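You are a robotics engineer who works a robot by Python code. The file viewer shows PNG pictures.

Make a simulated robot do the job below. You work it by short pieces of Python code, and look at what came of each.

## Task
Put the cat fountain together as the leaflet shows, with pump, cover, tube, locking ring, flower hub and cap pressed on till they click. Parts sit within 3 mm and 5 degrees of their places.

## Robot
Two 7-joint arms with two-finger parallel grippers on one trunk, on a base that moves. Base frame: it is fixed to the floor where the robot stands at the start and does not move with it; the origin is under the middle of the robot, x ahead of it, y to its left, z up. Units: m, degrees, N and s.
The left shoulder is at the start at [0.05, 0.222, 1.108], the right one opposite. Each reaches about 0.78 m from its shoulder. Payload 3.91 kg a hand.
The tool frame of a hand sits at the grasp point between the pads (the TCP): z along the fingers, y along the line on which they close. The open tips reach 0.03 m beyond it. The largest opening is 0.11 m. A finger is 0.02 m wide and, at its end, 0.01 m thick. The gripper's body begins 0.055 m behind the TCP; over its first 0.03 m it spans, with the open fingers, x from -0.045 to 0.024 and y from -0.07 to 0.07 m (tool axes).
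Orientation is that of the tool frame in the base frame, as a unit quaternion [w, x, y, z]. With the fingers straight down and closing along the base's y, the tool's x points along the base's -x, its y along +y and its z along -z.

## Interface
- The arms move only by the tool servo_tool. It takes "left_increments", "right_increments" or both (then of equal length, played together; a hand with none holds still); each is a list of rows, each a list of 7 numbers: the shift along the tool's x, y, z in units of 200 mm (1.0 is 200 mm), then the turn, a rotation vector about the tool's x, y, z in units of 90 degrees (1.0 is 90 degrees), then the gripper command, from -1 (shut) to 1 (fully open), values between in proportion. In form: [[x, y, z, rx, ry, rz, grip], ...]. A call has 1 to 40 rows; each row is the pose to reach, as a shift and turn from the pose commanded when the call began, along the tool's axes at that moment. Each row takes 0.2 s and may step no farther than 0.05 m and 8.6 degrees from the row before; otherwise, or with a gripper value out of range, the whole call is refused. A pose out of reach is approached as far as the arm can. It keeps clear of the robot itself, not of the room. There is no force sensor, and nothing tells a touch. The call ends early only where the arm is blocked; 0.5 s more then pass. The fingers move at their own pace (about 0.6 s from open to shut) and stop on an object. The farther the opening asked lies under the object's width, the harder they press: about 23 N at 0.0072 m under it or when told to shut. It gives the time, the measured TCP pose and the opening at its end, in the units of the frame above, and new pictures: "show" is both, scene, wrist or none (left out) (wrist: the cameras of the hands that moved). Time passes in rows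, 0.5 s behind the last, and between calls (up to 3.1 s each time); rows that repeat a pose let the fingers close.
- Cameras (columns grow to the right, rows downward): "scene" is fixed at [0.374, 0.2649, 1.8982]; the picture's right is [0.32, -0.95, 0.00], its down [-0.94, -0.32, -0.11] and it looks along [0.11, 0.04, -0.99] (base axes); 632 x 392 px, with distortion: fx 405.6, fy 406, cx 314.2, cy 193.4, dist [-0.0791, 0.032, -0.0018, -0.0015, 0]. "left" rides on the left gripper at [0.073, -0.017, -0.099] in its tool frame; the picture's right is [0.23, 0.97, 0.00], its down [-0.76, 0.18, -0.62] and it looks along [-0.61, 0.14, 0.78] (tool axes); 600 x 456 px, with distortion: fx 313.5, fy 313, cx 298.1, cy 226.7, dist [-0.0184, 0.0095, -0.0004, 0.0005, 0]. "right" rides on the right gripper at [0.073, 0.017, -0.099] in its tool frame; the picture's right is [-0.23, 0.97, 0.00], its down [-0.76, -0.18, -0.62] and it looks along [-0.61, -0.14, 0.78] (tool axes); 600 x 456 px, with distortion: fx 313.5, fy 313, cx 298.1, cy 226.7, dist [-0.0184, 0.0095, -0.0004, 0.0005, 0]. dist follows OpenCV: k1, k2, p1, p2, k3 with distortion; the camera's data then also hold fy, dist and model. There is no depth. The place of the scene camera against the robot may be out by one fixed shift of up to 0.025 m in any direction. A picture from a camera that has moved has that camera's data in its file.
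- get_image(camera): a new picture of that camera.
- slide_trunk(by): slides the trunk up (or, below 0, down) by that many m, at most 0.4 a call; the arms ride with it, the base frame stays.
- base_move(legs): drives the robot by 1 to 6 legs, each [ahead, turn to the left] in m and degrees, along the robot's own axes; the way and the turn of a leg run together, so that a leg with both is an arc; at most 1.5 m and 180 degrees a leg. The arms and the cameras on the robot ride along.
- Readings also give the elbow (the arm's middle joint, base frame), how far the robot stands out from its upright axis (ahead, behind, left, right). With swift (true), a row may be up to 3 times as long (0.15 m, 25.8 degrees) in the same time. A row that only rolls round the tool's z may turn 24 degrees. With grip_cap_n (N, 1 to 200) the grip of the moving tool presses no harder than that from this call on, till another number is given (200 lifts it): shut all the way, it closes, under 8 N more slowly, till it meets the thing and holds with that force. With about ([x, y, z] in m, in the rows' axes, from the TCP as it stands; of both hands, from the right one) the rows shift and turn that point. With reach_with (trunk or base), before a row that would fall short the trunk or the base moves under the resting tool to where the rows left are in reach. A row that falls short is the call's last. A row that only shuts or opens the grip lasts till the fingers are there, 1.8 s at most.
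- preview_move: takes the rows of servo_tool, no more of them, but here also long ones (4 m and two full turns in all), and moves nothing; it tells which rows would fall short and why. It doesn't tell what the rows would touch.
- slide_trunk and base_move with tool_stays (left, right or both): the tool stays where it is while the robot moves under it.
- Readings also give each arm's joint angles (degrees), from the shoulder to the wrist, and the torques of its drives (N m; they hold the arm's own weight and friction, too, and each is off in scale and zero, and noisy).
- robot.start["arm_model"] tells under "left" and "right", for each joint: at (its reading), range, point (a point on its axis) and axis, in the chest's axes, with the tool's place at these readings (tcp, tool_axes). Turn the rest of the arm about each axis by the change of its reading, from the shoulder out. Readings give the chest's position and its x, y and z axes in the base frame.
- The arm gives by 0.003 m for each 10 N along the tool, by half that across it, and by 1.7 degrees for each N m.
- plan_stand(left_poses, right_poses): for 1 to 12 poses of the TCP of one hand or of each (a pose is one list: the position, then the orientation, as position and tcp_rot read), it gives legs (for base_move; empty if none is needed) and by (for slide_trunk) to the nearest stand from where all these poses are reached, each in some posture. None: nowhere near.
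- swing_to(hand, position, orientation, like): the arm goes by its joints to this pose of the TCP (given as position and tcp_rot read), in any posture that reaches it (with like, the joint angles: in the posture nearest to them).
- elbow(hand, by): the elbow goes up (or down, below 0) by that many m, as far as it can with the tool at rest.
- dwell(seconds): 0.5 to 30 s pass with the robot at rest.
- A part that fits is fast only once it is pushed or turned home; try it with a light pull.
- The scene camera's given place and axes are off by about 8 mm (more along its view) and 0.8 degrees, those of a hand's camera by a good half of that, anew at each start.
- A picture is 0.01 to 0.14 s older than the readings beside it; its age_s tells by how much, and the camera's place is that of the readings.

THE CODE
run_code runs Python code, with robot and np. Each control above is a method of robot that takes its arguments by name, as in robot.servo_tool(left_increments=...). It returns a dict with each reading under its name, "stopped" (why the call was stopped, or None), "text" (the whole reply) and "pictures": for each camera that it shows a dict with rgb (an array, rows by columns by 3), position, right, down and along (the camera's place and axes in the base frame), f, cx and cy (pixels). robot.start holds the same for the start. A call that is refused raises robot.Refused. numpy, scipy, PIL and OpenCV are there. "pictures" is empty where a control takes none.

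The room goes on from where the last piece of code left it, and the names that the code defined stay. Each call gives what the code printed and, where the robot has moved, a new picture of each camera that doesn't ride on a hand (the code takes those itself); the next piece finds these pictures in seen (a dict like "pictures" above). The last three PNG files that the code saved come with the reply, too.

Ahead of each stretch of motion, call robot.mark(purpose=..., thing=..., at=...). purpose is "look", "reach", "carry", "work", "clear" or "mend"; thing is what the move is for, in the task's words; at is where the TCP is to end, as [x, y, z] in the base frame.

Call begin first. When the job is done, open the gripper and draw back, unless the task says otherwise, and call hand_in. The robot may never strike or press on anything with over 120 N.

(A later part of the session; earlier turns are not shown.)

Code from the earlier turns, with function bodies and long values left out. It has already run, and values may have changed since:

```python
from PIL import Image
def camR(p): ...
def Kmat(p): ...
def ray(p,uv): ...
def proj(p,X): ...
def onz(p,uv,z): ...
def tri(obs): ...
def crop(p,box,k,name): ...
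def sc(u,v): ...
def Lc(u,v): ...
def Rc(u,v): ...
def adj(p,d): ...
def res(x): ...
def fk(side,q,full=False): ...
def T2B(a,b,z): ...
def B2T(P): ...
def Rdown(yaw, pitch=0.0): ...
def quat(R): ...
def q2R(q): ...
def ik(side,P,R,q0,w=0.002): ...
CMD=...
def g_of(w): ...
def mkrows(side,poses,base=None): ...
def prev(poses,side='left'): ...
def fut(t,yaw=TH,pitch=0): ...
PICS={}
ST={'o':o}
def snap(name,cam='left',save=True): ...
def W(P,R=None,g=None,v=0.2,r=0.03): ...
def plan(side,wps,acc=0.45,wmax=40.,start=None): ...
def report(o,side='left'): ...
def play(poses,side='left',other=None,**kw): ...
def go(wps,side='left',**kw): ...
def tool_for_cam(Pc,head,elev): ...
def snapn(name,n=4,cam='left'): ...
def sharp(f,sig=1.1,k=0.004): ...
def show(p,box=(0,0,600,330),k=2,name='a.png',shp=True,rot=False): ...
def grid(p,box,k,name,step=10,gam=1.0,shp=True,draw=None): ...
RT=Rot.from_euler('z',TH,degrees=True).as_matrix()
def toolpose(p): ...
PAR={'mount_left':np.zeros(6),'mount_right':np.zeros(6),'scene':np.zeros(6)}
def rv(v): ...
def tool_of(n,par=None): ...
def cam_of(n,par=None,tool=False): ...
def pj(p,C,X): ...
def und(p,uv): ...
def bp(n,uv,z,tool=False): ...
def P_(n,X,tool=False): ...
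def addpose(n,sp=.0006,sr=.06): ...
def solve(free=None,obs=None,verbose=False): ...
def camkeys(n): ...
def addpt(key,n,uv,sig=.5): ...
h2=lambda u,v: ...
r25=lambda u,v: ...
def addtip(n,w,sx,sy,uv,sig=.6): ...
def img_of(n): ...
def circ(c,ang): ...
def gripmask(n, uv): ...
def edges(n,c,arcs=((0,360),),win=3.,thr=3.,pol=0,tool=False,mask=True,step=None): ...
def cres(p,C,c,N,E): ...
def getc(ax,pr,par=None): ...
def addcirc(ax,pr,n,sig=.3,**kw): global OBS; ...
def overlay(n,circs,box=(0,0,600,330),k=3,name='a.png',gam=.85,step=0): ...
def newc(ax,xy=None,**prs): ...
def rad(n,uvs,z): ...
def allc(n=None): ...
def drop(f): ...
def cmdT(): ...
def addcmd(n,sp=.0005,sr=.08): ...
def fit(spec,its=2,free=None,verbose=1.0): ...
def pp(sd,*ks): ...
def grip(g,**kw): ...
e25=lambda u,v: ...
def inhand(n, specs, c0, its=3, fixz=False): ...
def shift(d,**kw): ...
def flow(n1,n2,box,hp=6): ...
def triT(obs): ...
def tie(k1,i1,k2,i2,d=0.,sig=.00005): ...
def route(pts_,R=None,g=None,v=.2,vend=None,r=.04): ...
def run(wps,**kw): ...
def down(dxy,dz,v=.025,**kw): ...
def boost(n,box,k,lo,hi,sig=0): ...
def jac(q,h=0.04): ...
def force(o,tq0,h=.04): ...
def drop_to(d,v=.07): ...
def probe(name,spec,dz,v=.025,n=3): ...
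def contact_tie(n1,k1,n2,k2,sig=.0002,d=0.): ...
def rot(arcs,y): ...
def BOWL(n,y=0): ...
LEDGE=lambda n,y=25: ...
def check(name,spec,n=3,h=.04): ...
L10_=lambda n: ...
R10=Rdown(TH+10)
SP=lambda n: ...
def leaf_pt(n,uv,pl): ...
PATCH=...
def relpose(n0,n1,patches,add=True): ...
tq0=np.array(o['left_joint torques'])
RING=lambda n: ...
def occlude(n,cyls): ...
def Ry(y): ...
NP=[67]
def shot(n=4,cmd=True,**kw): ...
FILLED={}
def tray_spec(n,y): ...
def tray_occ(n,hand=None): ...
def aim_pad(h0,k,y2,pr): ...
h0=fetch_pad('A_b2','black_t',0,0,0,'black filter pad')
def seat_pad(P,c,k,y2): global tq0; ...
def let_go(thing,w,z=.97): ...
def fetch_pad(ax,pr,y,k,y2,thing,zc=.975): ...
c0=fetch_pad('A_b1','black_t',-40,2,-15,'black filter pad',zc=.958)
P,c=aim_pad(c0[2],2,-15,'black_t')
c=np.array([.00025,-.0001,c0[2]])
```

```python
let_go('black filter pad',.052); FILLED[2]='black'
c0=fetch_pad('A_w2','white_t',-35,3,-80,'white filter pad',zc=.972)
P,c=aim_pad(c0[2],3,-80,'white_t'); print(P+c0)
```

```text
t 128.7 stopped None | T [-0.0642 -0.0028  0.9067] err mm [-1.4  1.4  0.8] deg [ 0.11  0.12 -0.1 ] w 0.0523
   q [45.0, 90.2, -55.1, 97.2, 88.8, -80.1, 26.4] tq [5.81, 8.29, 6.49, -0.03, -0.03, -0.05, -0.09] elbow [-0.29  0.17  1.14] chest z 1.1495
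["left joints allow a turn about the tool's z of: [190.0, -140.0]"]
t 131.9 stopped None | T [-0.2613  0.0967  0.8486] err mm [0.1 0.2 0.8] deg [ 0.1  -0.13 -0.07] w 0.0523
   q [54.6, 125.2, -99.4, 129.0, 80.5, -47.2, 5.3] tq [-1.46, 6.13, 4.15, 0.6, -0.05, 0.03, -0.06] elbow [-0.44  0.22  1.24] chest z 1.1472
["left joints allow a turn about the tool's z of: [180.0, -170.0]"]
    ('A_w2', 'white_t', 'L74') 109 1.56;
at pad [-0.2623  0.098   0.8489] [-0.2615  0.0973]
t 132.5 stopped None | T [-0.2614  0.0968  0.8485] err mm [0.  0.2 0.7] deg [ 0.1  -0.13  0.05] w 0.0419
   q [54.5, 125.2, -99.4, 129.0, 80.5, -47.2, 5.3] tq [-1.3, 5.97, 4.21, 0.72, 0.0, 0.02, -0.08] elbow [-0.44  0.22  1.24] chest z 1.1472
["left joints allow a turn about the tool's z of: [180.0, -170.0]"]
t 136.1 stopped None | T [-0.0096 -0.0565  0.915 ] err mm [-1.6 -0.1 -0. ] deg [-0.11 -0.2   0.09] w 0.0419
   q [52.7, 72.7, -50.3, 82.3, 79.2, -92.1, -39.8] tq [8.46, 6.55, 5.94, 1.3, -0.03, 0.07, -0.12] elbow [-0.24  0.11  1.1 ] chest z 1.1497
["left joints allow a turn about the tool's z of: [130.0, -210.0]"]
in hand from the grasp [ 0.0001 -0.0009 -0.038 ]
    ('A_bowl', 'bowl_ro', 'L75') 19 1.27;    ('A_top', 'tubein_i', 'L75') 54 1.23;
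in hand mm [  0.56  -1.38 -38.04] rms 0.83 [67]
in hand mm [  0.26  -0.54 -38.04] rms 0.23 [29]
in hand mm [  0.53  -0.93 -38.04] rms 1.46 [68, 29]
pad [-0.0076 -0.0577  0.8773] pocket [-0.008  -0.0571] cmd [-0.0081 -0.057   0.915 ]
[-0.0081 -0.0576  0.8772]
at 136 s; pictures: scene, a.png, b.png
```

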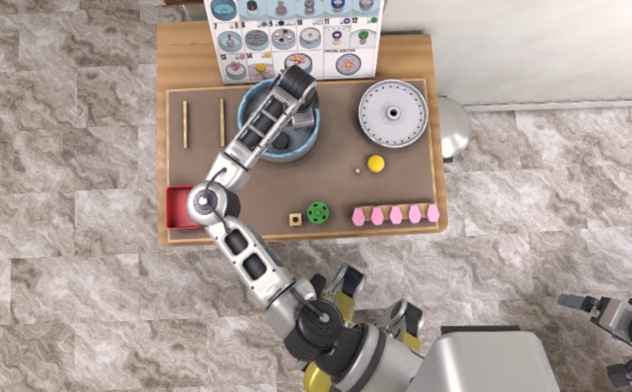

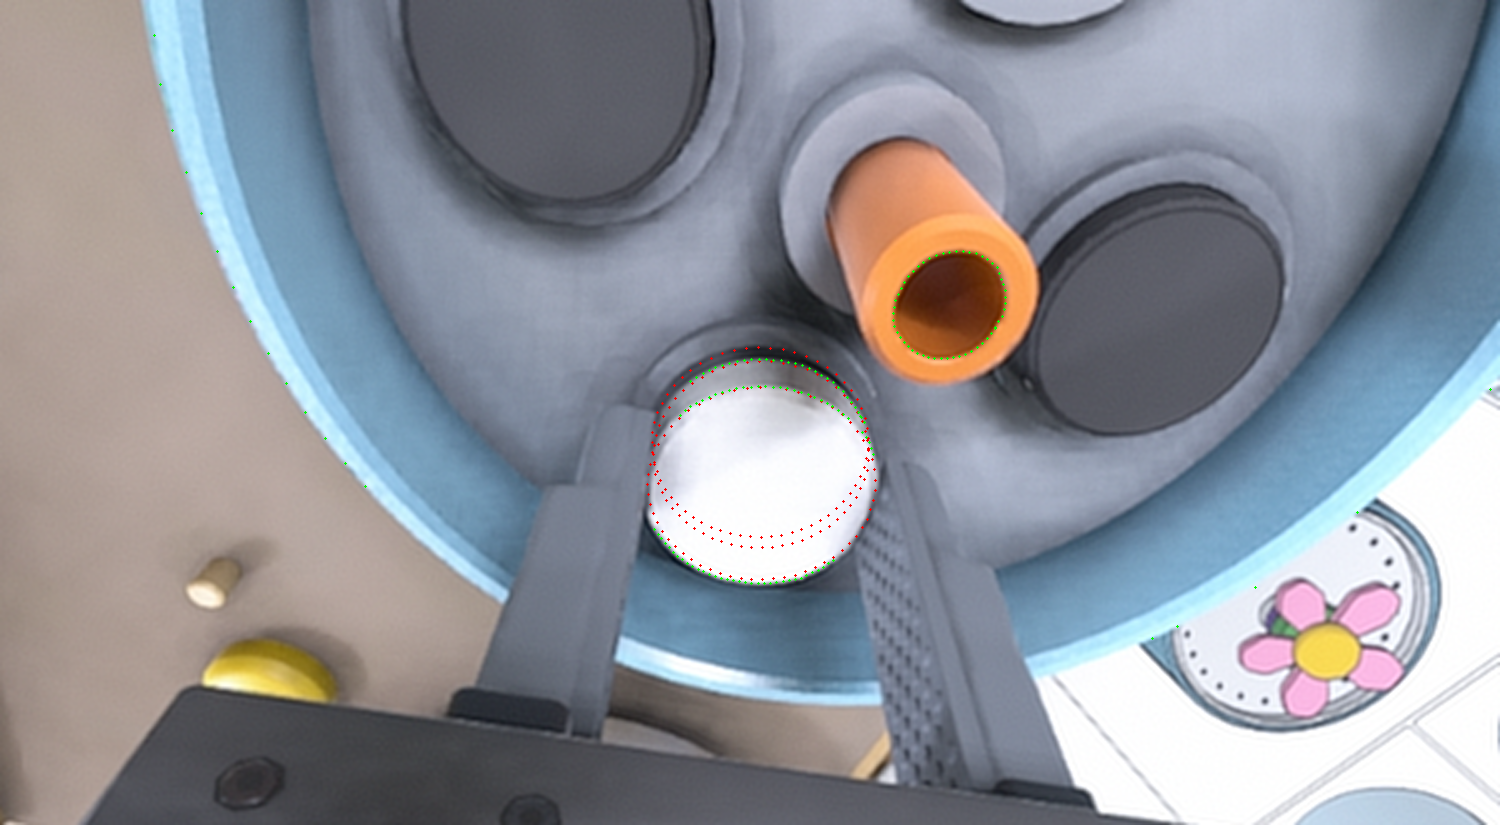

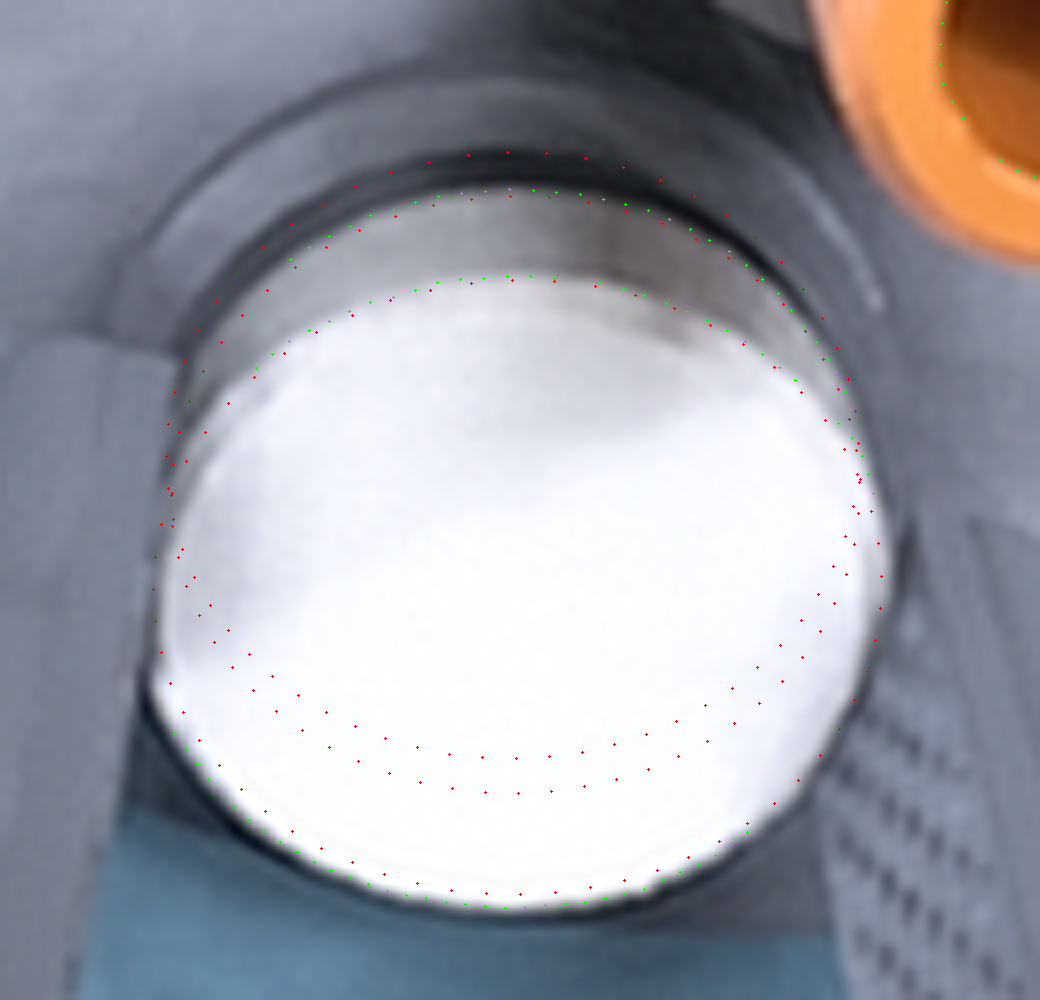

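```python
c=np.array([.0002,-.0007,-.0376]); foot,F=seat_pad(P,c,3,-80)
```

```text
move [-0.0001  0.0003 -0.0091]
t 136.8 stopped None | T [-0.008  -0.0561  0.9085] err mm [-0.1  0.5  2.6] deg [-0.17 -0.3   0.09] w 0.0419
   q [51.9, 72.6, -50.5, 82.1, 79.1, -90.9, -39.9] tq [6.12, 6.36, 4.52, 0.64, -0.36, 0.12, -0.03] elbow [-0.24  0.12  1.1 ] chest z 1.1498
["left joints allow a turn about the tool's z of: [130.0, -210.0]"]
    ('A_bowl', 'bowl_ro', 'L76') 20 2.6;    ('A_top', 'tubein_i', 'L76') 56 1.27;
pad foot [-0.0079 -0.0574  0.8714] F [-1.1 -1.   5.6] in-hand [0.01 0.09 0.96]
at 137 s; pictures: scene, b.png
```

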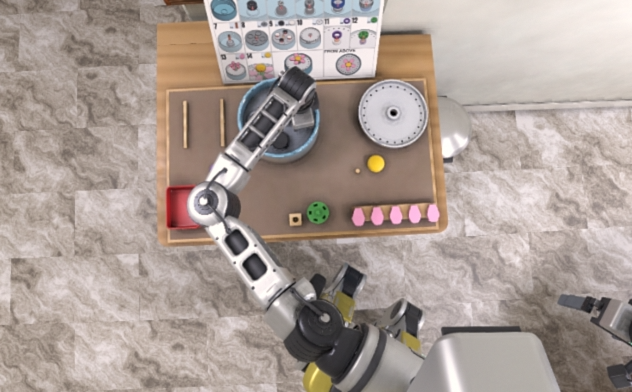

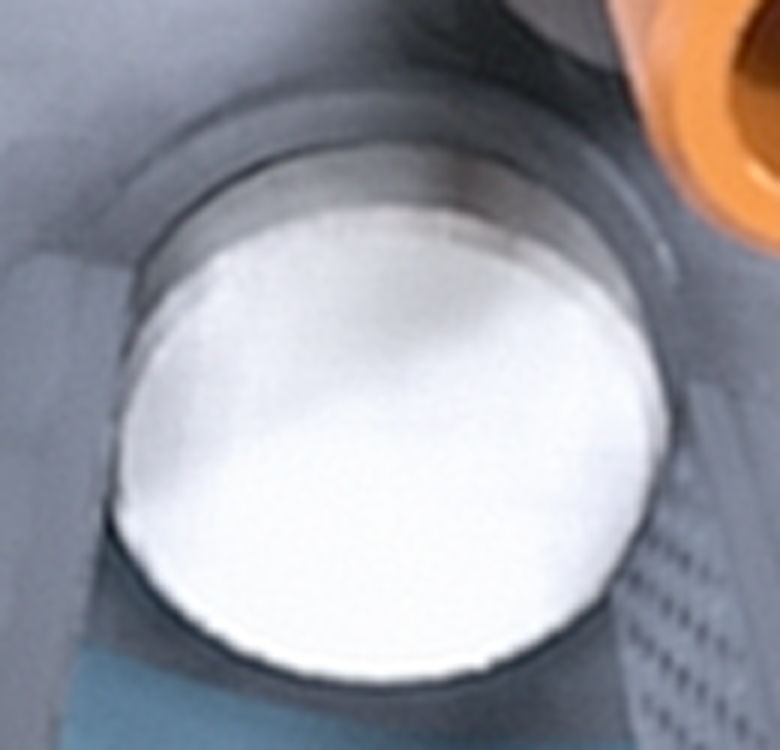

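```python
robot.mark(purpose='mend',thing='white filter pad',at=list(map(float,T2B(-.008,-.0572,.906))))
C_=CMD['left'][0]; Rc_=CMD['left'][1]
o=play([(C_+RT@np.array([-.0002*t,-.0011*t,.0004*t]),Rc_,-1.) for t in (.33,.66,1.)])
def pad_state(c,k,y2):
    n=shot(4,cmd=False); tray_occ(n,c); fit([s_ for s_ in tray_spec(n,y2) if s_[0]!='B_pk%d'%k],free=['pose_'+n],its=3); P2=tool_of(n)[0]
    F=force(ST['o'],tq0,.035)[0]; print('pad foot',P2+c,'F',F,'in-hand',flow('L%d'%(NP[0]-1),n,(275,150,335,235)))
    Image.fromarray(np.hstack([grid(PICS[m],(240,120,370,245),6,None,step=10,gam=.8) for m in ('L%d'%(NP[0]-1),n)])).save('b.png'); return P2+c,F
foot,F=pad_state(c,3,-80)
```

```text
t 137.7 stopped None | T [-0.0086 -0.0569  0.905 ] err mm [-0.5  0.7 -1.3] deg [-0.11 -0.2   0.09] w 0.0419
   q [51.7, 72.5, -50.6, 82.1, 79.0, -90.7, -39.8] tq [8.77, 7.87, 6.5, 1.78, -0.02, -0.08, -0.01] elbow [-0.24  0.11  1.1 ] chest z 1.1496
["left joints allow a turn about the tool's z of: [130.0, -210.0]"]
    ('A_bowl', 'bowl_ro', 'L77') 19 1.68;    ('A_top', 'tubein_i', 'L77') 58 1.02;
pad foot [-0.0084 -0.0577  0.868 ] F [ 0.6 -0.4 -2.5] in-hand [ 0.3  -0.09  0.96]
at 138 s; pictures: scene, b.png
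```

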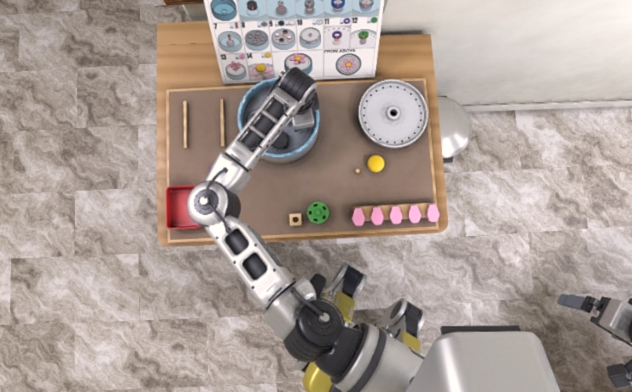

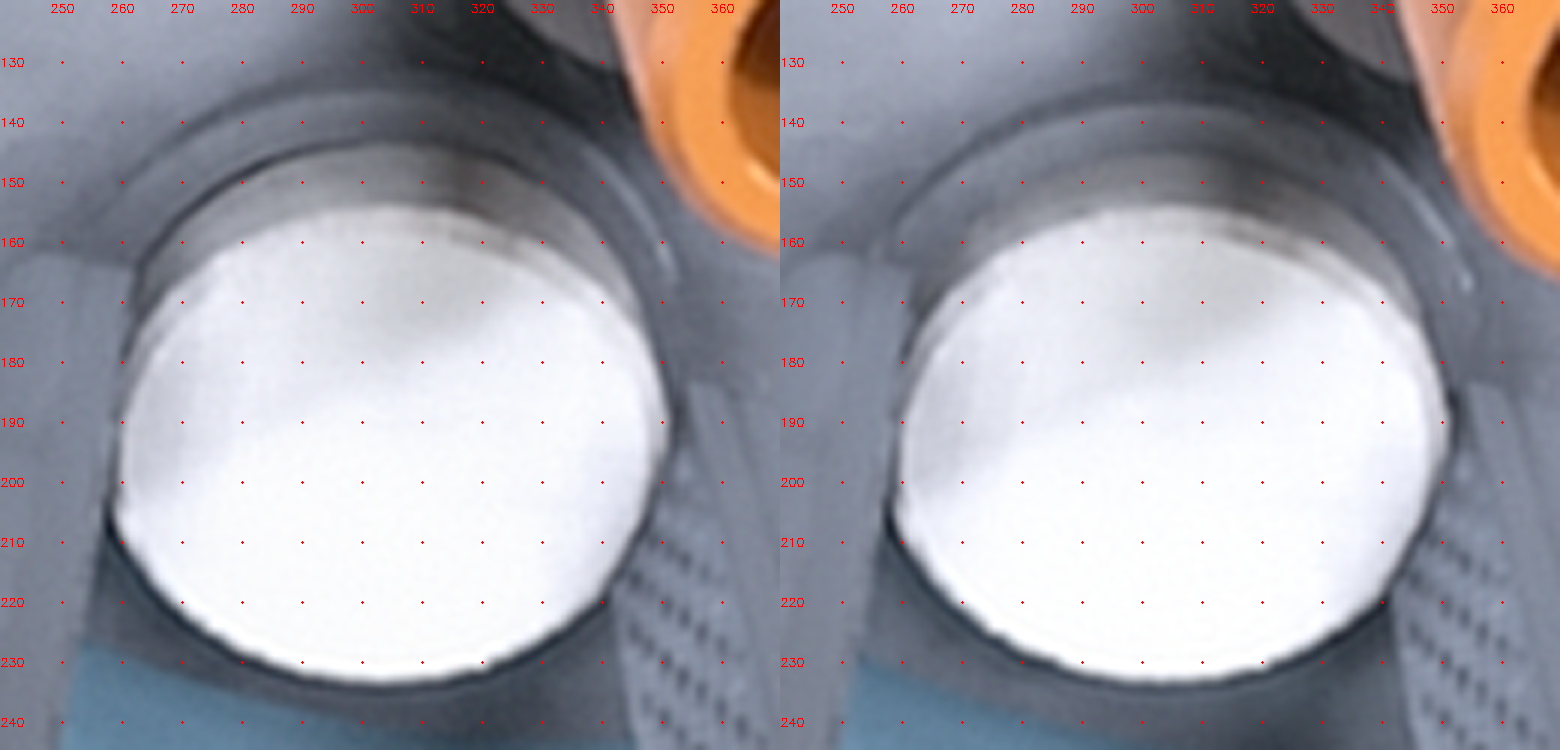

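```python
let_go('white filter pad',.052); FILLED[3]='white'
c0=fetch_pad('A_w1','white_t',-42,1,-78,'white filter pad',zc=.962)
P,c=aim_pad(c0[2],1,-78,'white_t'); print(P+c0)
```

```text
t 138.3 stopped None | T [-0.0084 -0.0568  0.9051] err mm [-0.4  0.8 -1.2] deg [-0.11 -0.2   0.09] w 0.0524
   q [51.7, 72.5, -50.6, 82.1, 79.0, -90.8, -39.8] tq [8.54, 7.17, 6.33, 1.46, -0.06, -0.01, -0.04] elbow [-0.24  0.11  1.1 ] chest z 1.1507
["left joints allow a turn about the tool's z of: [130.0, -210.0]"]
t 142.2 stopped None | T [-0.2623  0.1678  0.8478] err mm [-0.7  0.7  0. ] deg [ 0.    0.   -0.25] w 0.0524
   q [58.6, 130.3, -104.7, 118.8, 90.3, -46.4, -22.1] tq [-3.05, 6.31, 4.47, 0.21, -0.07, -0.11, 0.0] elbow [-0.47  0.22  1.24] chest z 1.1476
["left joints allow a turn about the tool's z of: [150.0, -190.0]"]
    ('A_w1', 'white_t', 'L78') 106 1.51;
at pad [-0.2629  0.1682  0.8487] [-0.2619  0.1676]
t 143.1 stopped None | T [-0.2623  0.1678  0.848 ] err mm [-0.7  0.7  0.2] deg [ 0.    0.   -0.25] w 0.0425
   q [58.6, 130.3, -104.7, 118.8, 90.3, -46.4, -22.1] tq [-2.28, 6.14, 4.34, -0.01, 0.0, 0.02, -0.09] elbow [-0.47  0.22  1.24] chest z 1.1476
["left joints allow a turn about the tool's z of: [150.0, -190.0]"]
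t 146.5 stopped None | T [-0.0078  0.0512  0.915 ] err mm [0.2 0.5 0.2] deg [0.31 0.09 0.14] w 0.0425
   q [49.3, 85.4, -54.0, 77.5, 87.9, -85.0, -52.2] tq [6.24, 8.81, 6.17, 0.88, -0.01, 0.05, -0.01] elbow [-0.27  0.16  1.13] chest z 1.1473
["left joints allow a turn about the tool's z of: [120.0, -220.0]"]
in hand from the grasp [ 0.0002 -0.0012 -0.0378]
    ('A_bowl', 'bowl_ro', 'L79') 36 0.42;
in hand mm [  0.37  -0.89 -37.76] rms 0.91 [67]
in hand mm [  0.32  -0.25 -37.76] rms 0.18 [29]
in hand mm [  0.35  -0.5  -37.76] rms 1.24 [67, 29]
pad [-0.0073  0.0498  0.8772] pocket [-0.008   0.0503] cmd [-0.0081  0.0508  0.9148]
[-0.0075  0.0491  0.8772]
at 147 s; pictures: scene, a.png, b.png
```

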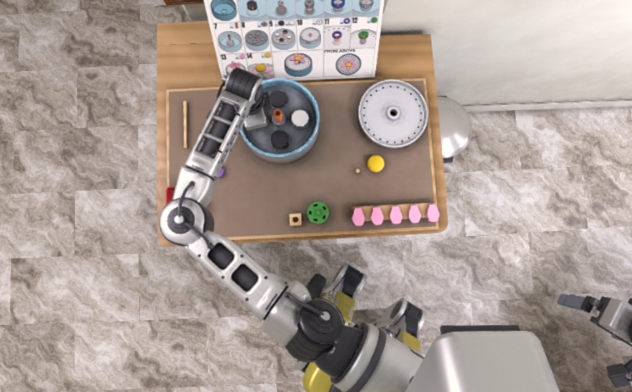

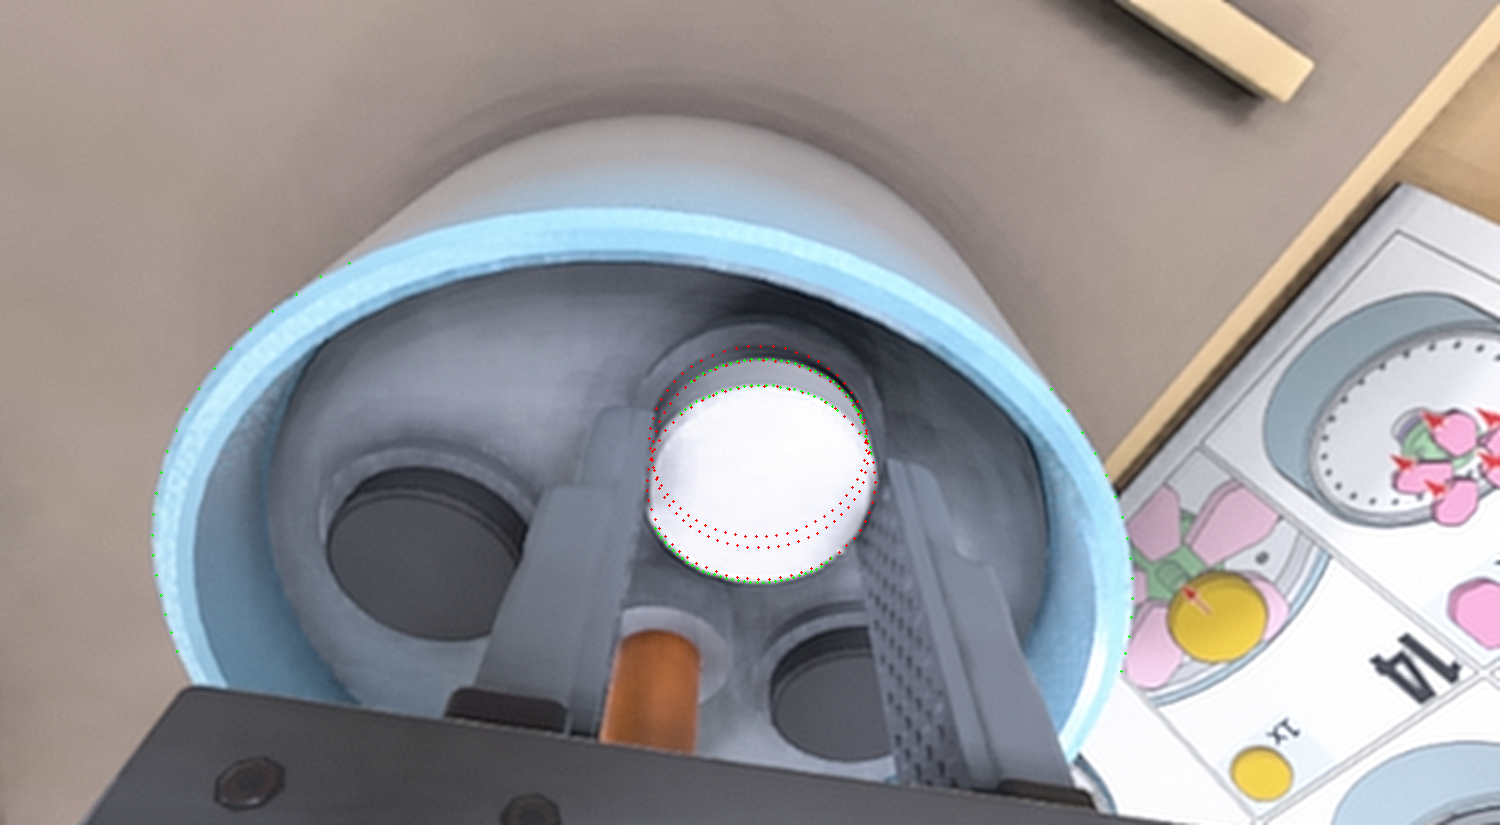

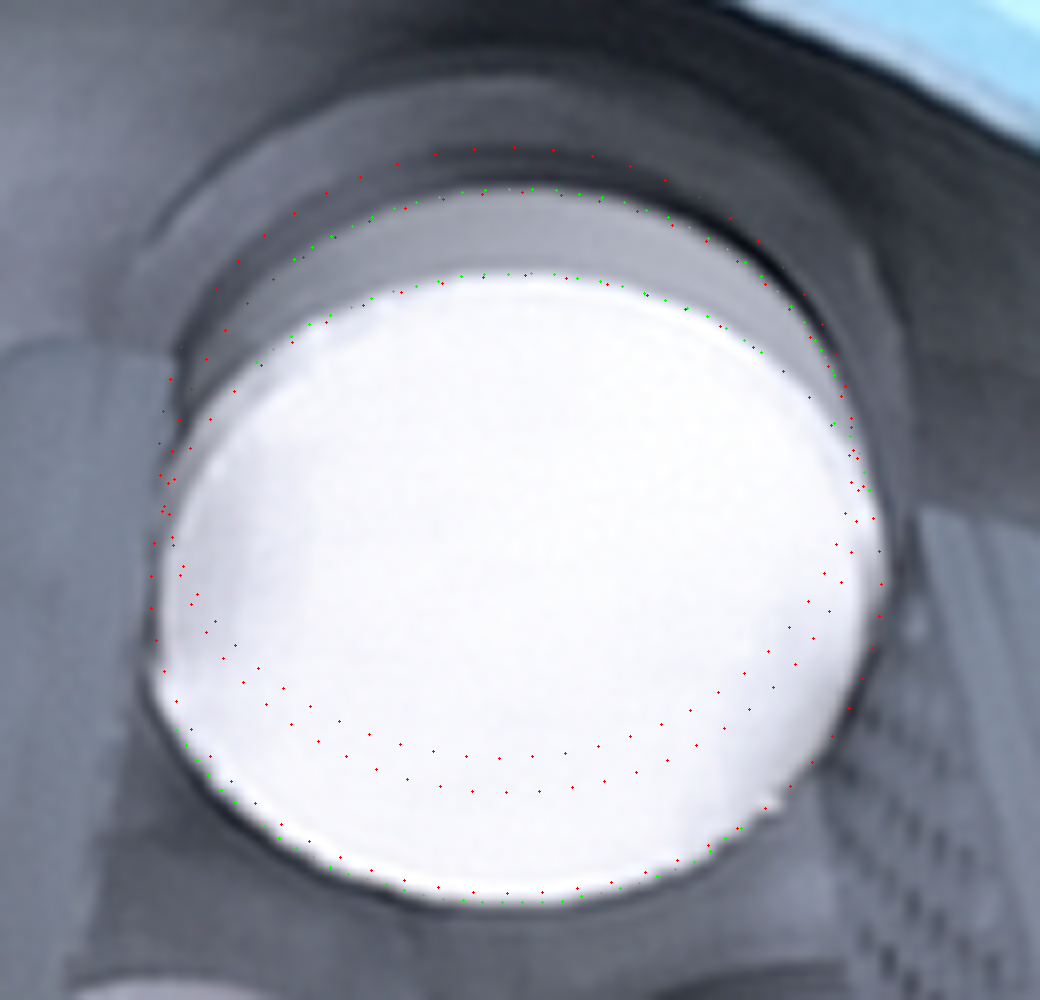

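```python
for n,k,y in (('L69',0,0),('L72',2,-15),('L75',3,-80),('L79',1,-78)):
    P_n=tool_of(n)[0]; c_=np.r_[PAR['B_pk%d'%k],.8735]-P_n
    a=inhand(n,[(0,.0223,dict(arcs=rot(((135,225),),y),win=1.5,thr=1,pol=1))],c_,fixz=True)
    b=inhand(n,[(0,.0272,dict(arcs=rot(((130,230),),y),win=1.8,thr=1,pol=-1))],c_,fixz=True)
    print(n,'pocket shift mm',(a-c_)[:2]*1e3,(b-c_)[:2]*1e3)
```

```text
in hand mm [ -0.55  -0.74 -39.8 ] rms 0.3 [26]
in hand mm [ -0.02  -1.28 -39.8 ] rms 2.12 [25]
L69 pocket shift mm [0.1102 0.237 ] [ 0.6311 -0.3034]
in hand mm [ -1.63  -0.71 -40.73] rms 0.44 [26]
in hand mm [ -0.9   -1.02 -40.73] rms 0.8 [34]
L72 pocket shift mm [-0.0794  0.0777] [ 0.6517 -0.2374]
in hand mm [ -0.73  -0.42 -41.79] rms 0.66 [26]
in hand mm [ -0.    -0.74 -41.79] rms 1.65 [32]
L75 pocket shift mm [-0.8702 -0.0149] [-0.148  -0.3401]
in hand mm [ -0.75   0.14 -41.46] rms 0.59 [26]
in hand mm [ -0.08  -0.47 -41.46] rms 1.56 [33]
L79 pocket shift mm [-0.4174  0.1604] [ 0.2523 -0.4552]
at 147 s; pictures: none, as the robot has not moved
```

```python
PAR['B_pk1']=PAR['B_pk1']+[-.0004,.0001]
robot.mark(purpose='carry',thing='white filter pad',at=list(map(float,T2B(*PAR['B_pk1'],.906))))
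c=np.array([.0003,-.0002,-.0372]); foot,F=seat_pad(P,c,1,-78)
```

```text
move [-0.001   0.0003 -0.0092]
t 147.5 stopped None | T [-0.0089  0.0525  0.9046] err mm [-0.3  1.4 -1. ] deg [ 0.26 -0.01  0.14] w 0.0425
   q [48.2, 85.4, -54.7, 77.5, 88.2, -83.2, -52.2] tq [5.82, 8.88, 5.63, 0.55, -0.08, -0.18, -0.12] elbow [-0.27  0.16  1.13] chest z 1.1473
["left joints allow a turn about the tool's z of: [120.0, -220.0]"]
    ('A_bowl', 'bowl_ro', 'L80') 34 0.87;
pad foot [-0.0086  0.0506  0.8688] F [ 0.7 -0.8  0.8] in-hand [-0.28  0.17  0.89]
at 148 s; pictures: scene, b.png
```

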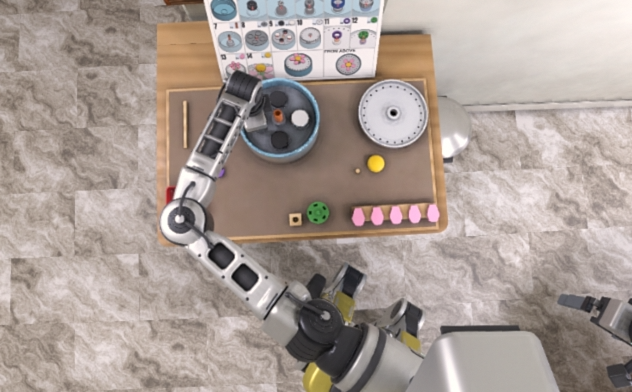

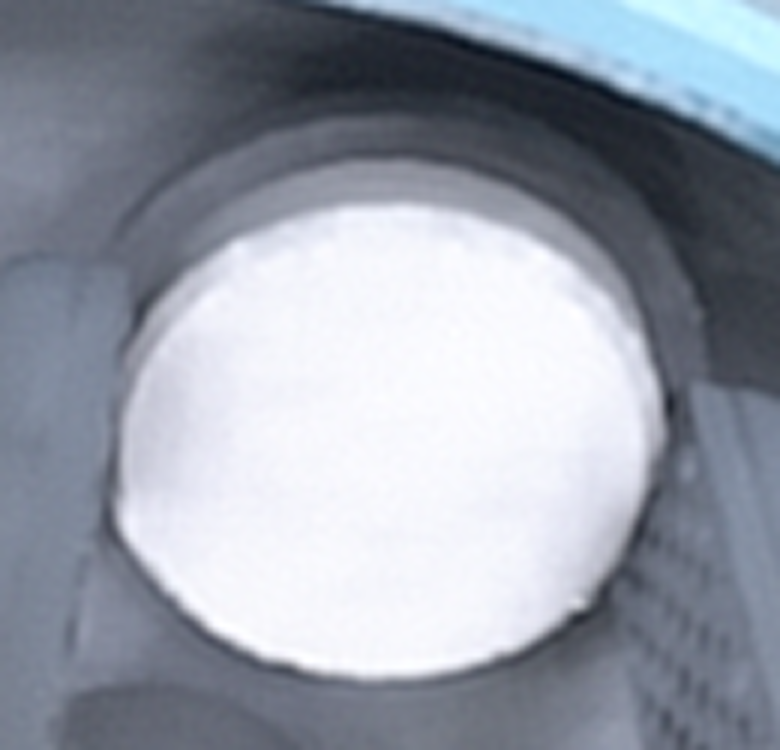

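```python
let_go('white filter pad',.052); FILLED[1]='white'
a_,b_,_=cmdT(); o=run([W(T2B(a_,b_,.975))])
n=shot(4); tray_occ(n); sd=fit(tray_spec(n,-78),free=['pose_'+n],its=3)
overlay(n,[np.r_[PAR['B_pk%d'%k],.8686+.011,.0218] for k in range(4)],box=(100,40,500,310),k=3.5,name='b.png')
la,lb=PAR['A_lid']
robot.mark(purpose='reach',thing='lid',at=list(map(float,T2B(la,lb,.857))))
o=run([W(T2B(la,lb+.04,.972),R10,g_of(.048),r=.05),W(T2B(la,lb,.935),r=.015),W(T2B(la,lb,.908))])
nl=shot(6)
overlay(nl,[getc('A_lid','lid_hi'),getc('A_lid','lid_r')],k=2.5,gam=1.6);
```

```text
t 148.1 stopped None | T [-0.009   0.0526  0.9045] err mm [-0.5  1.5 -1.1] deg [ 0.26 -0.01  0.14] w 0.0526
   q [48.2, 85.5, -54.7, 77.6, 88.2, -83.2, -52.2] tq [6.55, 9.19, 6.43, 0.49, -0.05, -0.01, -0.08] elbow [-0.27  0.16  1.13] chest z 1.1472
["left joints allow a turn about the tool's z of: [120.0, -220.0]"]
t 149.4 stopped None | T [-0.0096  0.0522  0.9751] err mm [-0.9  0.9  0.1] deg [ 0.26 -0.01  0.14] w 0.0526
   q [54.6, 86.3, -48.7, 78.6, 86.5, -95.5, -52.0] tq [6.84, 7.4, 6.48, 0.48, -0.09, -0.12, -0.13] elbow [-0.27  0.16  1.14] chest z 1.1473
["left joints allow a turn about the tool's z of: [120.0, -220.0]"]
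    ('A_bowl', 'bowl_ro', 'L81') 44 0.76;    ('A_top', 'tubein_i', 'L81') 22 2.12;
t 153.1 stopped None | T [ 0.0082 -0.3068  0.9082] err mm [-1.1 -0.2  0.2] deg [0.22 0.06 0.18] w 0.0485
   q [70.0, 30.0, -55.5, 53.2, 61.4, -97.9, 60.4] tq [14.89, 1.31, 4.48, 3.02, -0.02, 0.09, -0.1] elbow [-0.19 -0.1   1.07] chest z 1.1473
["left joints allow a turn about the tool's z of: [230.0, -120.0]"]
at 153 s; pictures: scene, b.png, a.png
```

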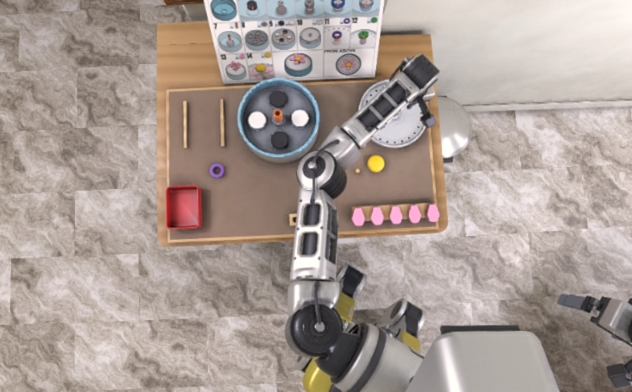

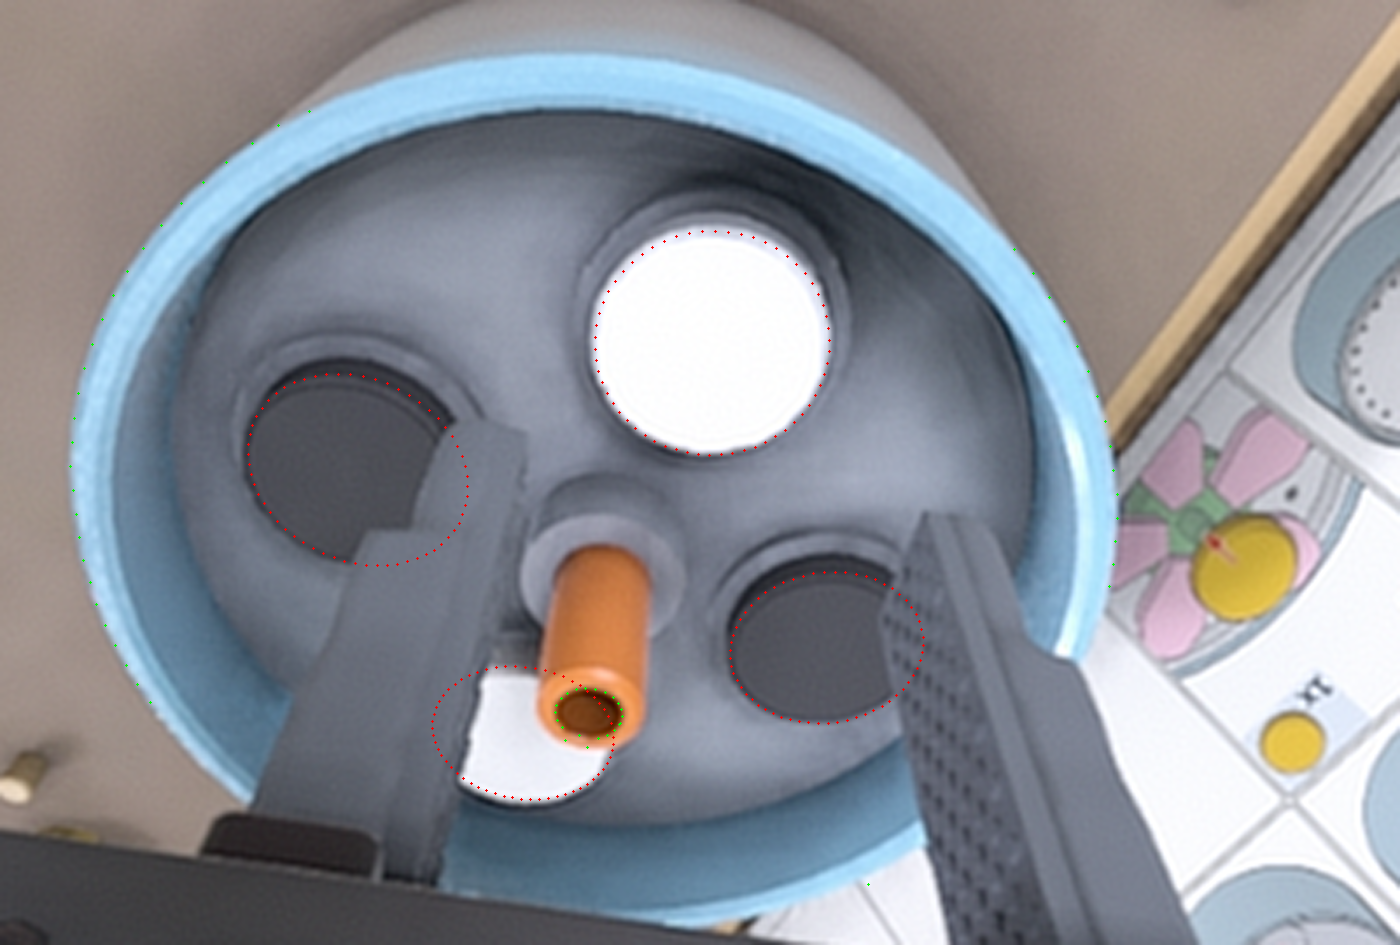

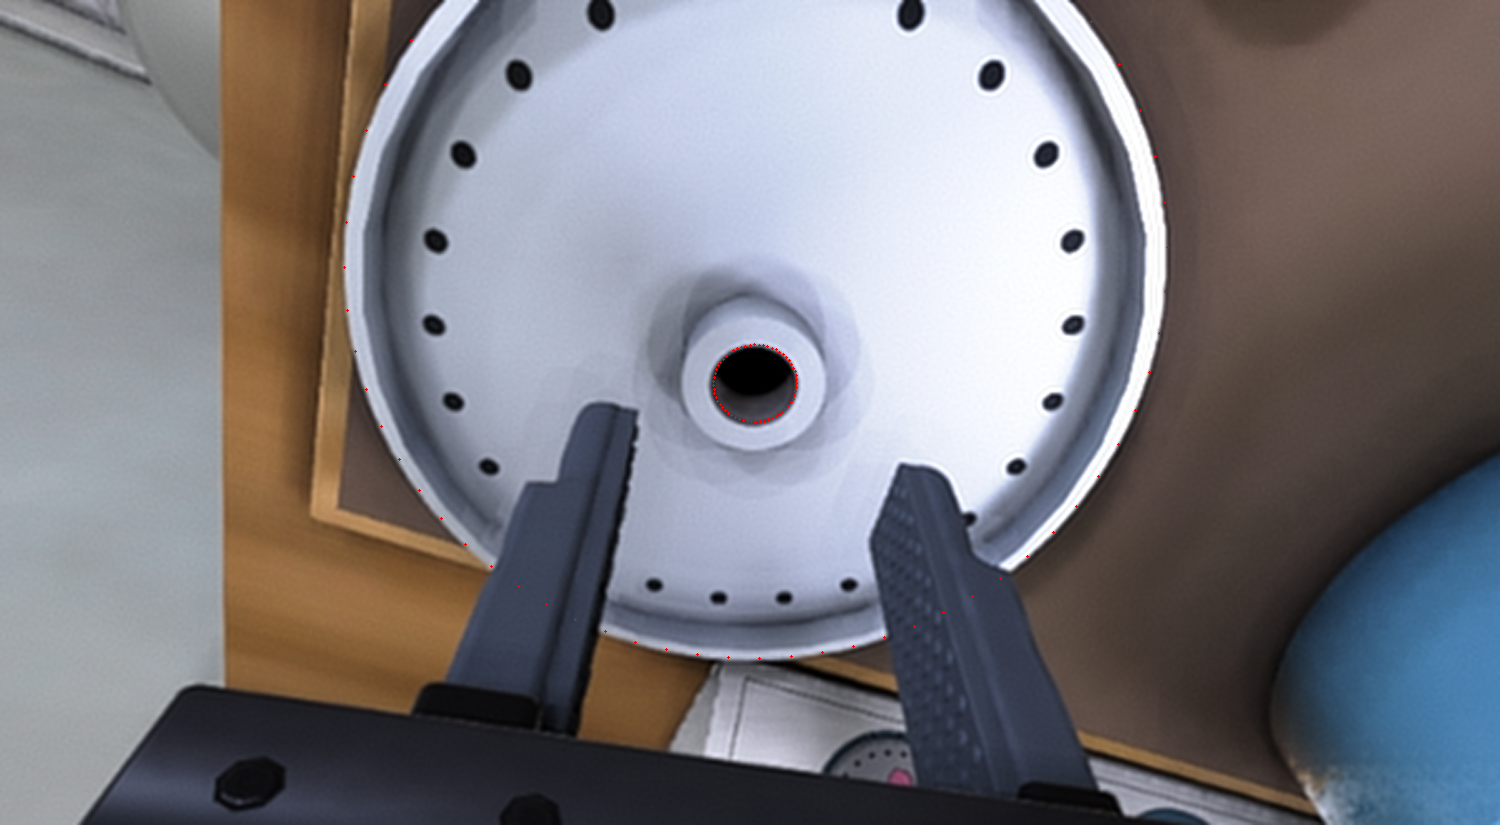

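```python
PAR['lid_ho']=np.array([.8362,.017])
sd=fit([('A_lid','lid_hi',nl,dict(win=3,pol=1)),('A_lid','lid_r',nl,dict(arcs=((-20,120),(280,330)),win=3,pol=-1)),('A_lid','lid_ho',nl,dict(arcs=rot(((-100,100),),10),win=3,pol=-1,thr=1))],its=3)
pp(sd,'A_lid','lid_hi','lid_ho','lid_r','pose_'+nl)
def blob(n,uv,r=5):
    g=img_of(n).mean(2); u,v=np.round(uv).astype(int)
    for it in range(2):
        s_=g[v-r:v+r+1,u-r:u+r+1]; w=np.clip(np.percentile(s_,75)-s_,0,None); w=np.clip(w-.3*w.max(),0,None); yy,xx=np.mgrid[-r:r+1,-r:r+1]
        c=np.array([u+(w*xx).sum()/w.sum(),v+(w*yy).sum()/w.sum()]); u,v=np.round(c).astype(int)
    return c
hs=[blob(nl,e25(*u),8) for u in [(519,76),(463,155),(436,241),(434,325),(453,401),(489,467),(654,585),(719,598),(784,598),(849,585),(1016,466),(1053,401),(1073,325),(1072,241),(1046,155),(991,76)]]
for z in (.815,.818,.821,.824): print(rad(nl,hs,z))
for z in (.811,.814,.817):
    E=edges(nl,np.r_[PAR['A_lid'],z,.010],arcs=rot(((-35,35),),10),win=3,thr=1,pol=1)
    if len(E)>2: X=bp(nl,E,z); print('bore',z,len(E),np.linalg.norm(X[:,:2]-PAR['A_lid'],axis=1).mean())
for z in (.815,.818,.821): print('hub foot',z,np.linalg.norm(bp(nl,[e25(755,295)],z)[0,:2]-PAR['A_lid']))
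print(tool_of(nl)[0])
```

```text
('A_lid', 'lid_hi', 'L82') 42 0.3;    ('A_lid', 'lid_r', 'L82') 42 0.28;    ('A_lid', 'lid_ho', 'L82') 39 0.23;
A_lid [   9.9 -306.9] [0.3 0.3]
lid_hi [835.9  10.1] [0.5 0. ]
lid_ho [835.4  17. ] [0.6 0.1]
lid_r [833.5  93.9] [0.5 0.1]
pose_L82 [-0.4  0.1 -0.3 -0.6  0.1 -0.4] [0.2 0.3 0.3 0.8 0.8 0.9]
[ 0.0147 -0.304   0.815   0.0825]
[ 0.0134 -0.3046  0.818   0.0813]
[ 0.0122 -0.3051  0.821   0.08  ]
[ 0.0109 -0.3057  0.824   0.0787]
bore 0.817 8 0.011286259343247503
hub foot 0.815 0.01460010571547838
hub foot 0.818 0.015658993831969496
hub foot 0.821 0.016718146008942652
[ 0.0085 -0.3065  0.9076]
at 153 s; pictures: none, as the robot has not moved
```

```python
P=tool_of(nl)[0]; d=np.r_[PAR['A_lid'],.8568]-P; print(d)
o=drop_to(d,v=.1)
o=grip(-1.)
ng=shot(4)
assert 0.029<o['left_width']<0.036
sd=fit([('A_lid','lid_hi',ng,dict(win=3,pol=1,mask=False)),('A_lid','lid_r',ng,dict(arcs=((30,130),(250,330)),win=3,pol=-1))],free=['pose_'+ng])
Pg,Rg=tool_of(ng); print(Pg,cmdT(),PAR['A_lid']); hand_t=Rg.T@(np.r_[PAR['A_lid'],.8205]-Pg); hand=RT.T@R10@hand_t; print(hand)
ab,bb=PAR['A_top']-hand[:2]-[0,.0003]; a_,b_,_=cmdT()
robot.mark(purpose='carry',thing='lid',at=list(map(float,T2B(ab,bb,.923))))
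o=run([W(T2B(a_,b_,.988),r=.03,v=.16),W(T2B(ab,bb,.988),r=.006,v=.16),W(T2B(ab,bb,.975),v=.06)])
nh=shot(6); show(PICS[nh],k=2.5)
for nm,box in dict(L=(115,60,175,200),R=(430,60,490,200),hub=(272,170,338,232)).items(): print(nm,flow(ng,nh,box))
P=relpose('L67',nh,PATCH); hand=tool_of(nh)[1]@hand_t; print(P+hand,PAR['A_top'])
```

```text
[ 0.0014 -0.0003 -0.0508]
t 154.3 stopped None | T [ 0.0098 -0.3058  0.8569] err mm [-1.4  1.2 -0.3] deg [ 0.14 -0.08  0.18] w 0.0485
   q [66.7, 28.4, -57.9, 48.4, 61.2, -90.9, 58.5] tq [14.17, 2.32, 4.29, 3.27, -0.05, 0.04, -0.07] elbow [-0.19 -0.1   1.05] chest z 1.1502
["left joints allow a turn about the tool's z of: [230.0, -120.0]"]
t 155.1 stopped None | T [ 0.0098 -0.3059  0.857 ] err mm [-1.4  1.1 -0.2] deg [ 0.14 -0.08  0.18] w 0.0331
   q [66.7, 28.4, -57.8, 48.4, 61.2, -90.9, 58.5] tq [14.87, 2.11, 4.43, 2.91, 0.02, -0.03, -0.08] elbow [-0.19 -0.1   1.05] chest z 1.1502
["left joints allow a turn about the tool's z of: [230.0, -120.0]"]
    ('A_lid', 'lid_hi', 'L83') 51 0.62;    ('A_lid', 'lid_r', 'L83') 43 0.54;
[ 0.0106 -0.3069  0.8569] [ 0.0107 -0.3074  0.8572] [ 0.0099 -0.3069]
[-0.0007  0.     -0.0364]
t 159.0 stopped None | T [-0.0073 -0.0027  0.9754] err mm [-0.5  0.9  0.4] deg [ 0.14 -0.08  0.18] w 0.0331
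   q [54.9, 79.3, -44.7, 81.5, 82.1, -99.6, 43.6] tq [8.18, 7.85, 6.76, 1.44, 0.0, -0.04, -0.05] elbow [-0.26  0.14  1.12] chest z 1.1475
["left joints allow a turn about the tool's z of: [210.0, -130.0]"]
L [0.02 0.   1.  ]
R [0.22 0.05 0.91]
hub [-0.09 -0.64  0.71]
[[-0.6, 0.2], [0.4, -0.2], [-0.6, 0.1], [-0.1, -0.1], [1.4, -0.6], [0.7, 1.2]] [0.1283 0.109  0.0799 0.3006 0.5417 0.2496]
L84 [-0.0073 -0.0034  0.9744] [ 0.116  -0.0304  0.0461] cmd [-0.0072 -0.0038  0.975 ]
[-0.0079 -0.0033  0.938 ] [-0.0079 -0.0035]
at 159 s; pictures: scene, a.png
```

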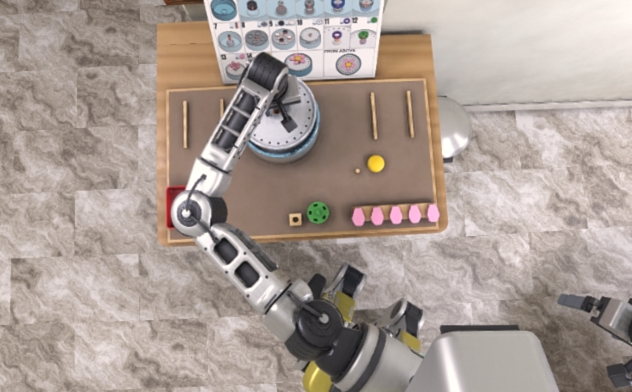

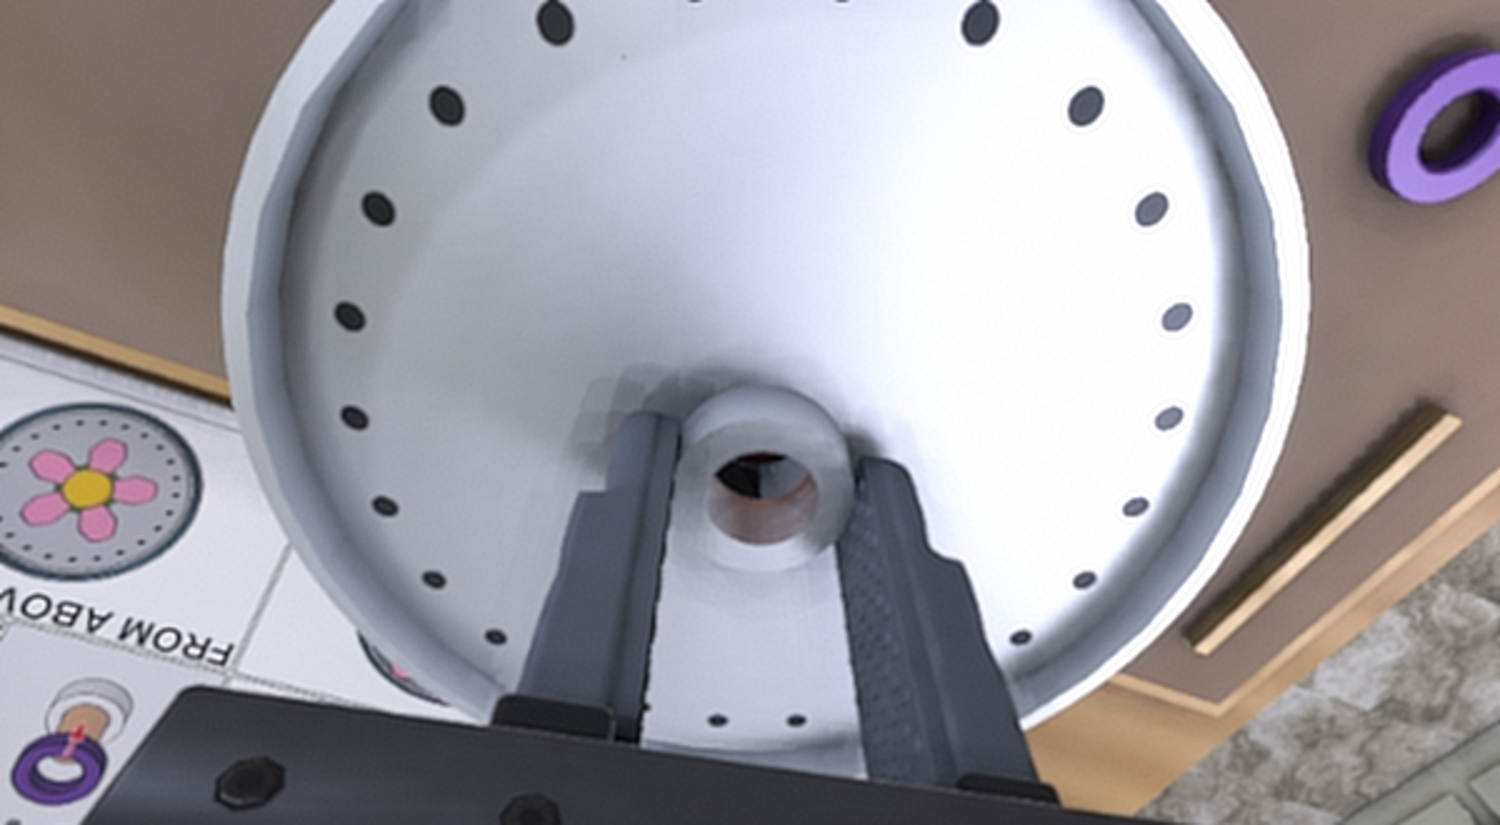

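```python
tq0=np.array(o['left_joint torques'])
o=drop_to(np.array([0,-.0001,.9218-(P[2]+hand[2])]),v=.03)
n1=shot(3,cmd=False); F=force(o,tq0)[0]; Pn=toolpose(PICS[n1])[0]; print(Pn,cmdT(),F)
a=grid(PICS[n1],(260,150,350,240),6,None)
if F[2]<3.5 and Pn[2]-cmdT()[2]<.0016:
    o=shift([-.0002,0,.9222-cmdT()[2]],v=.04)
    n2=shot(4,cmd=False); fit([('A_top','tubein_i',n2,dict(win=3,pol=1,mask=False)),('A_bowl','bowl_ro',n2,dict(arcs=rot(((50,150),(215,310)),10),win=3,pol=-1))]+RING(n2),free=['pose_'+n2],its=3)
    P=tool_of(n2)[0]; print('lid bore foot',P+hand,cmdT(),force(o,tq0)[0])
    for nm,box in dict(L=(115,60,175,200),R=(430,60,490,200)).items(): print(nm,flow(nh,n2,box))
    show(PICS[n2],k=2.5)
Image.fromarray(a).save('b.png')
```

```text
t 160.0 stopped None | T [-0.0062 -0.0022  0.9575] err mm [ 0.3  1.9 -1.3] deg [ 0.14 -0.08  0.18] w 0.0331
   q [52.8, 79.3, -45.4, 81.4, 82.3, -96.7, 43.6] tq [7.84, 8.41, 6.67, 1.42, 0.11, 0.07, -0.07] elbow [-0.26  0.14  1.12] chest z 1.1475
["left joints allow a turn about the tool's z of: [210.0, -130.0]"]
[-0.006  -0.0029  0.9586] [-0.0072 -0.0039  0.9588] [-0.1  0.5  0.4]
t 161.2 stopped None | T [-0.0071 -0.0026  0.9237] err mm [-0.2  1.3  1.5] deg [ 0.14 -0.08  0.18] w 0.0331
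   q [48.3, 79.2, -46.9, 81.1, 82.5, -90.7, 43.5] tq [6.54, 8.81, 5.61, 1.45, -0.03, 0.13, -0.04] elbow [-0.26  0.14  1.11] chest z 1.1476
["left joints allow a turn about the tool's z of: [210.0, -130.0]"]
    ('A_top', 'tubein_i', 'L86') 29 0.73;    ('A_bowl', 'bowl_ro', 'L86') 48 1.37;
lid bore foot [-0.0081 -0.0028  0.8865] [-0.0074 -0.0039  0.9222] [-0.6  0.   3.5]
L [ 0.02 -0.04  1.  ]
R [0.13 0.1  1.  ]
at 161 s; pictures: scene, a.png, b.png
```

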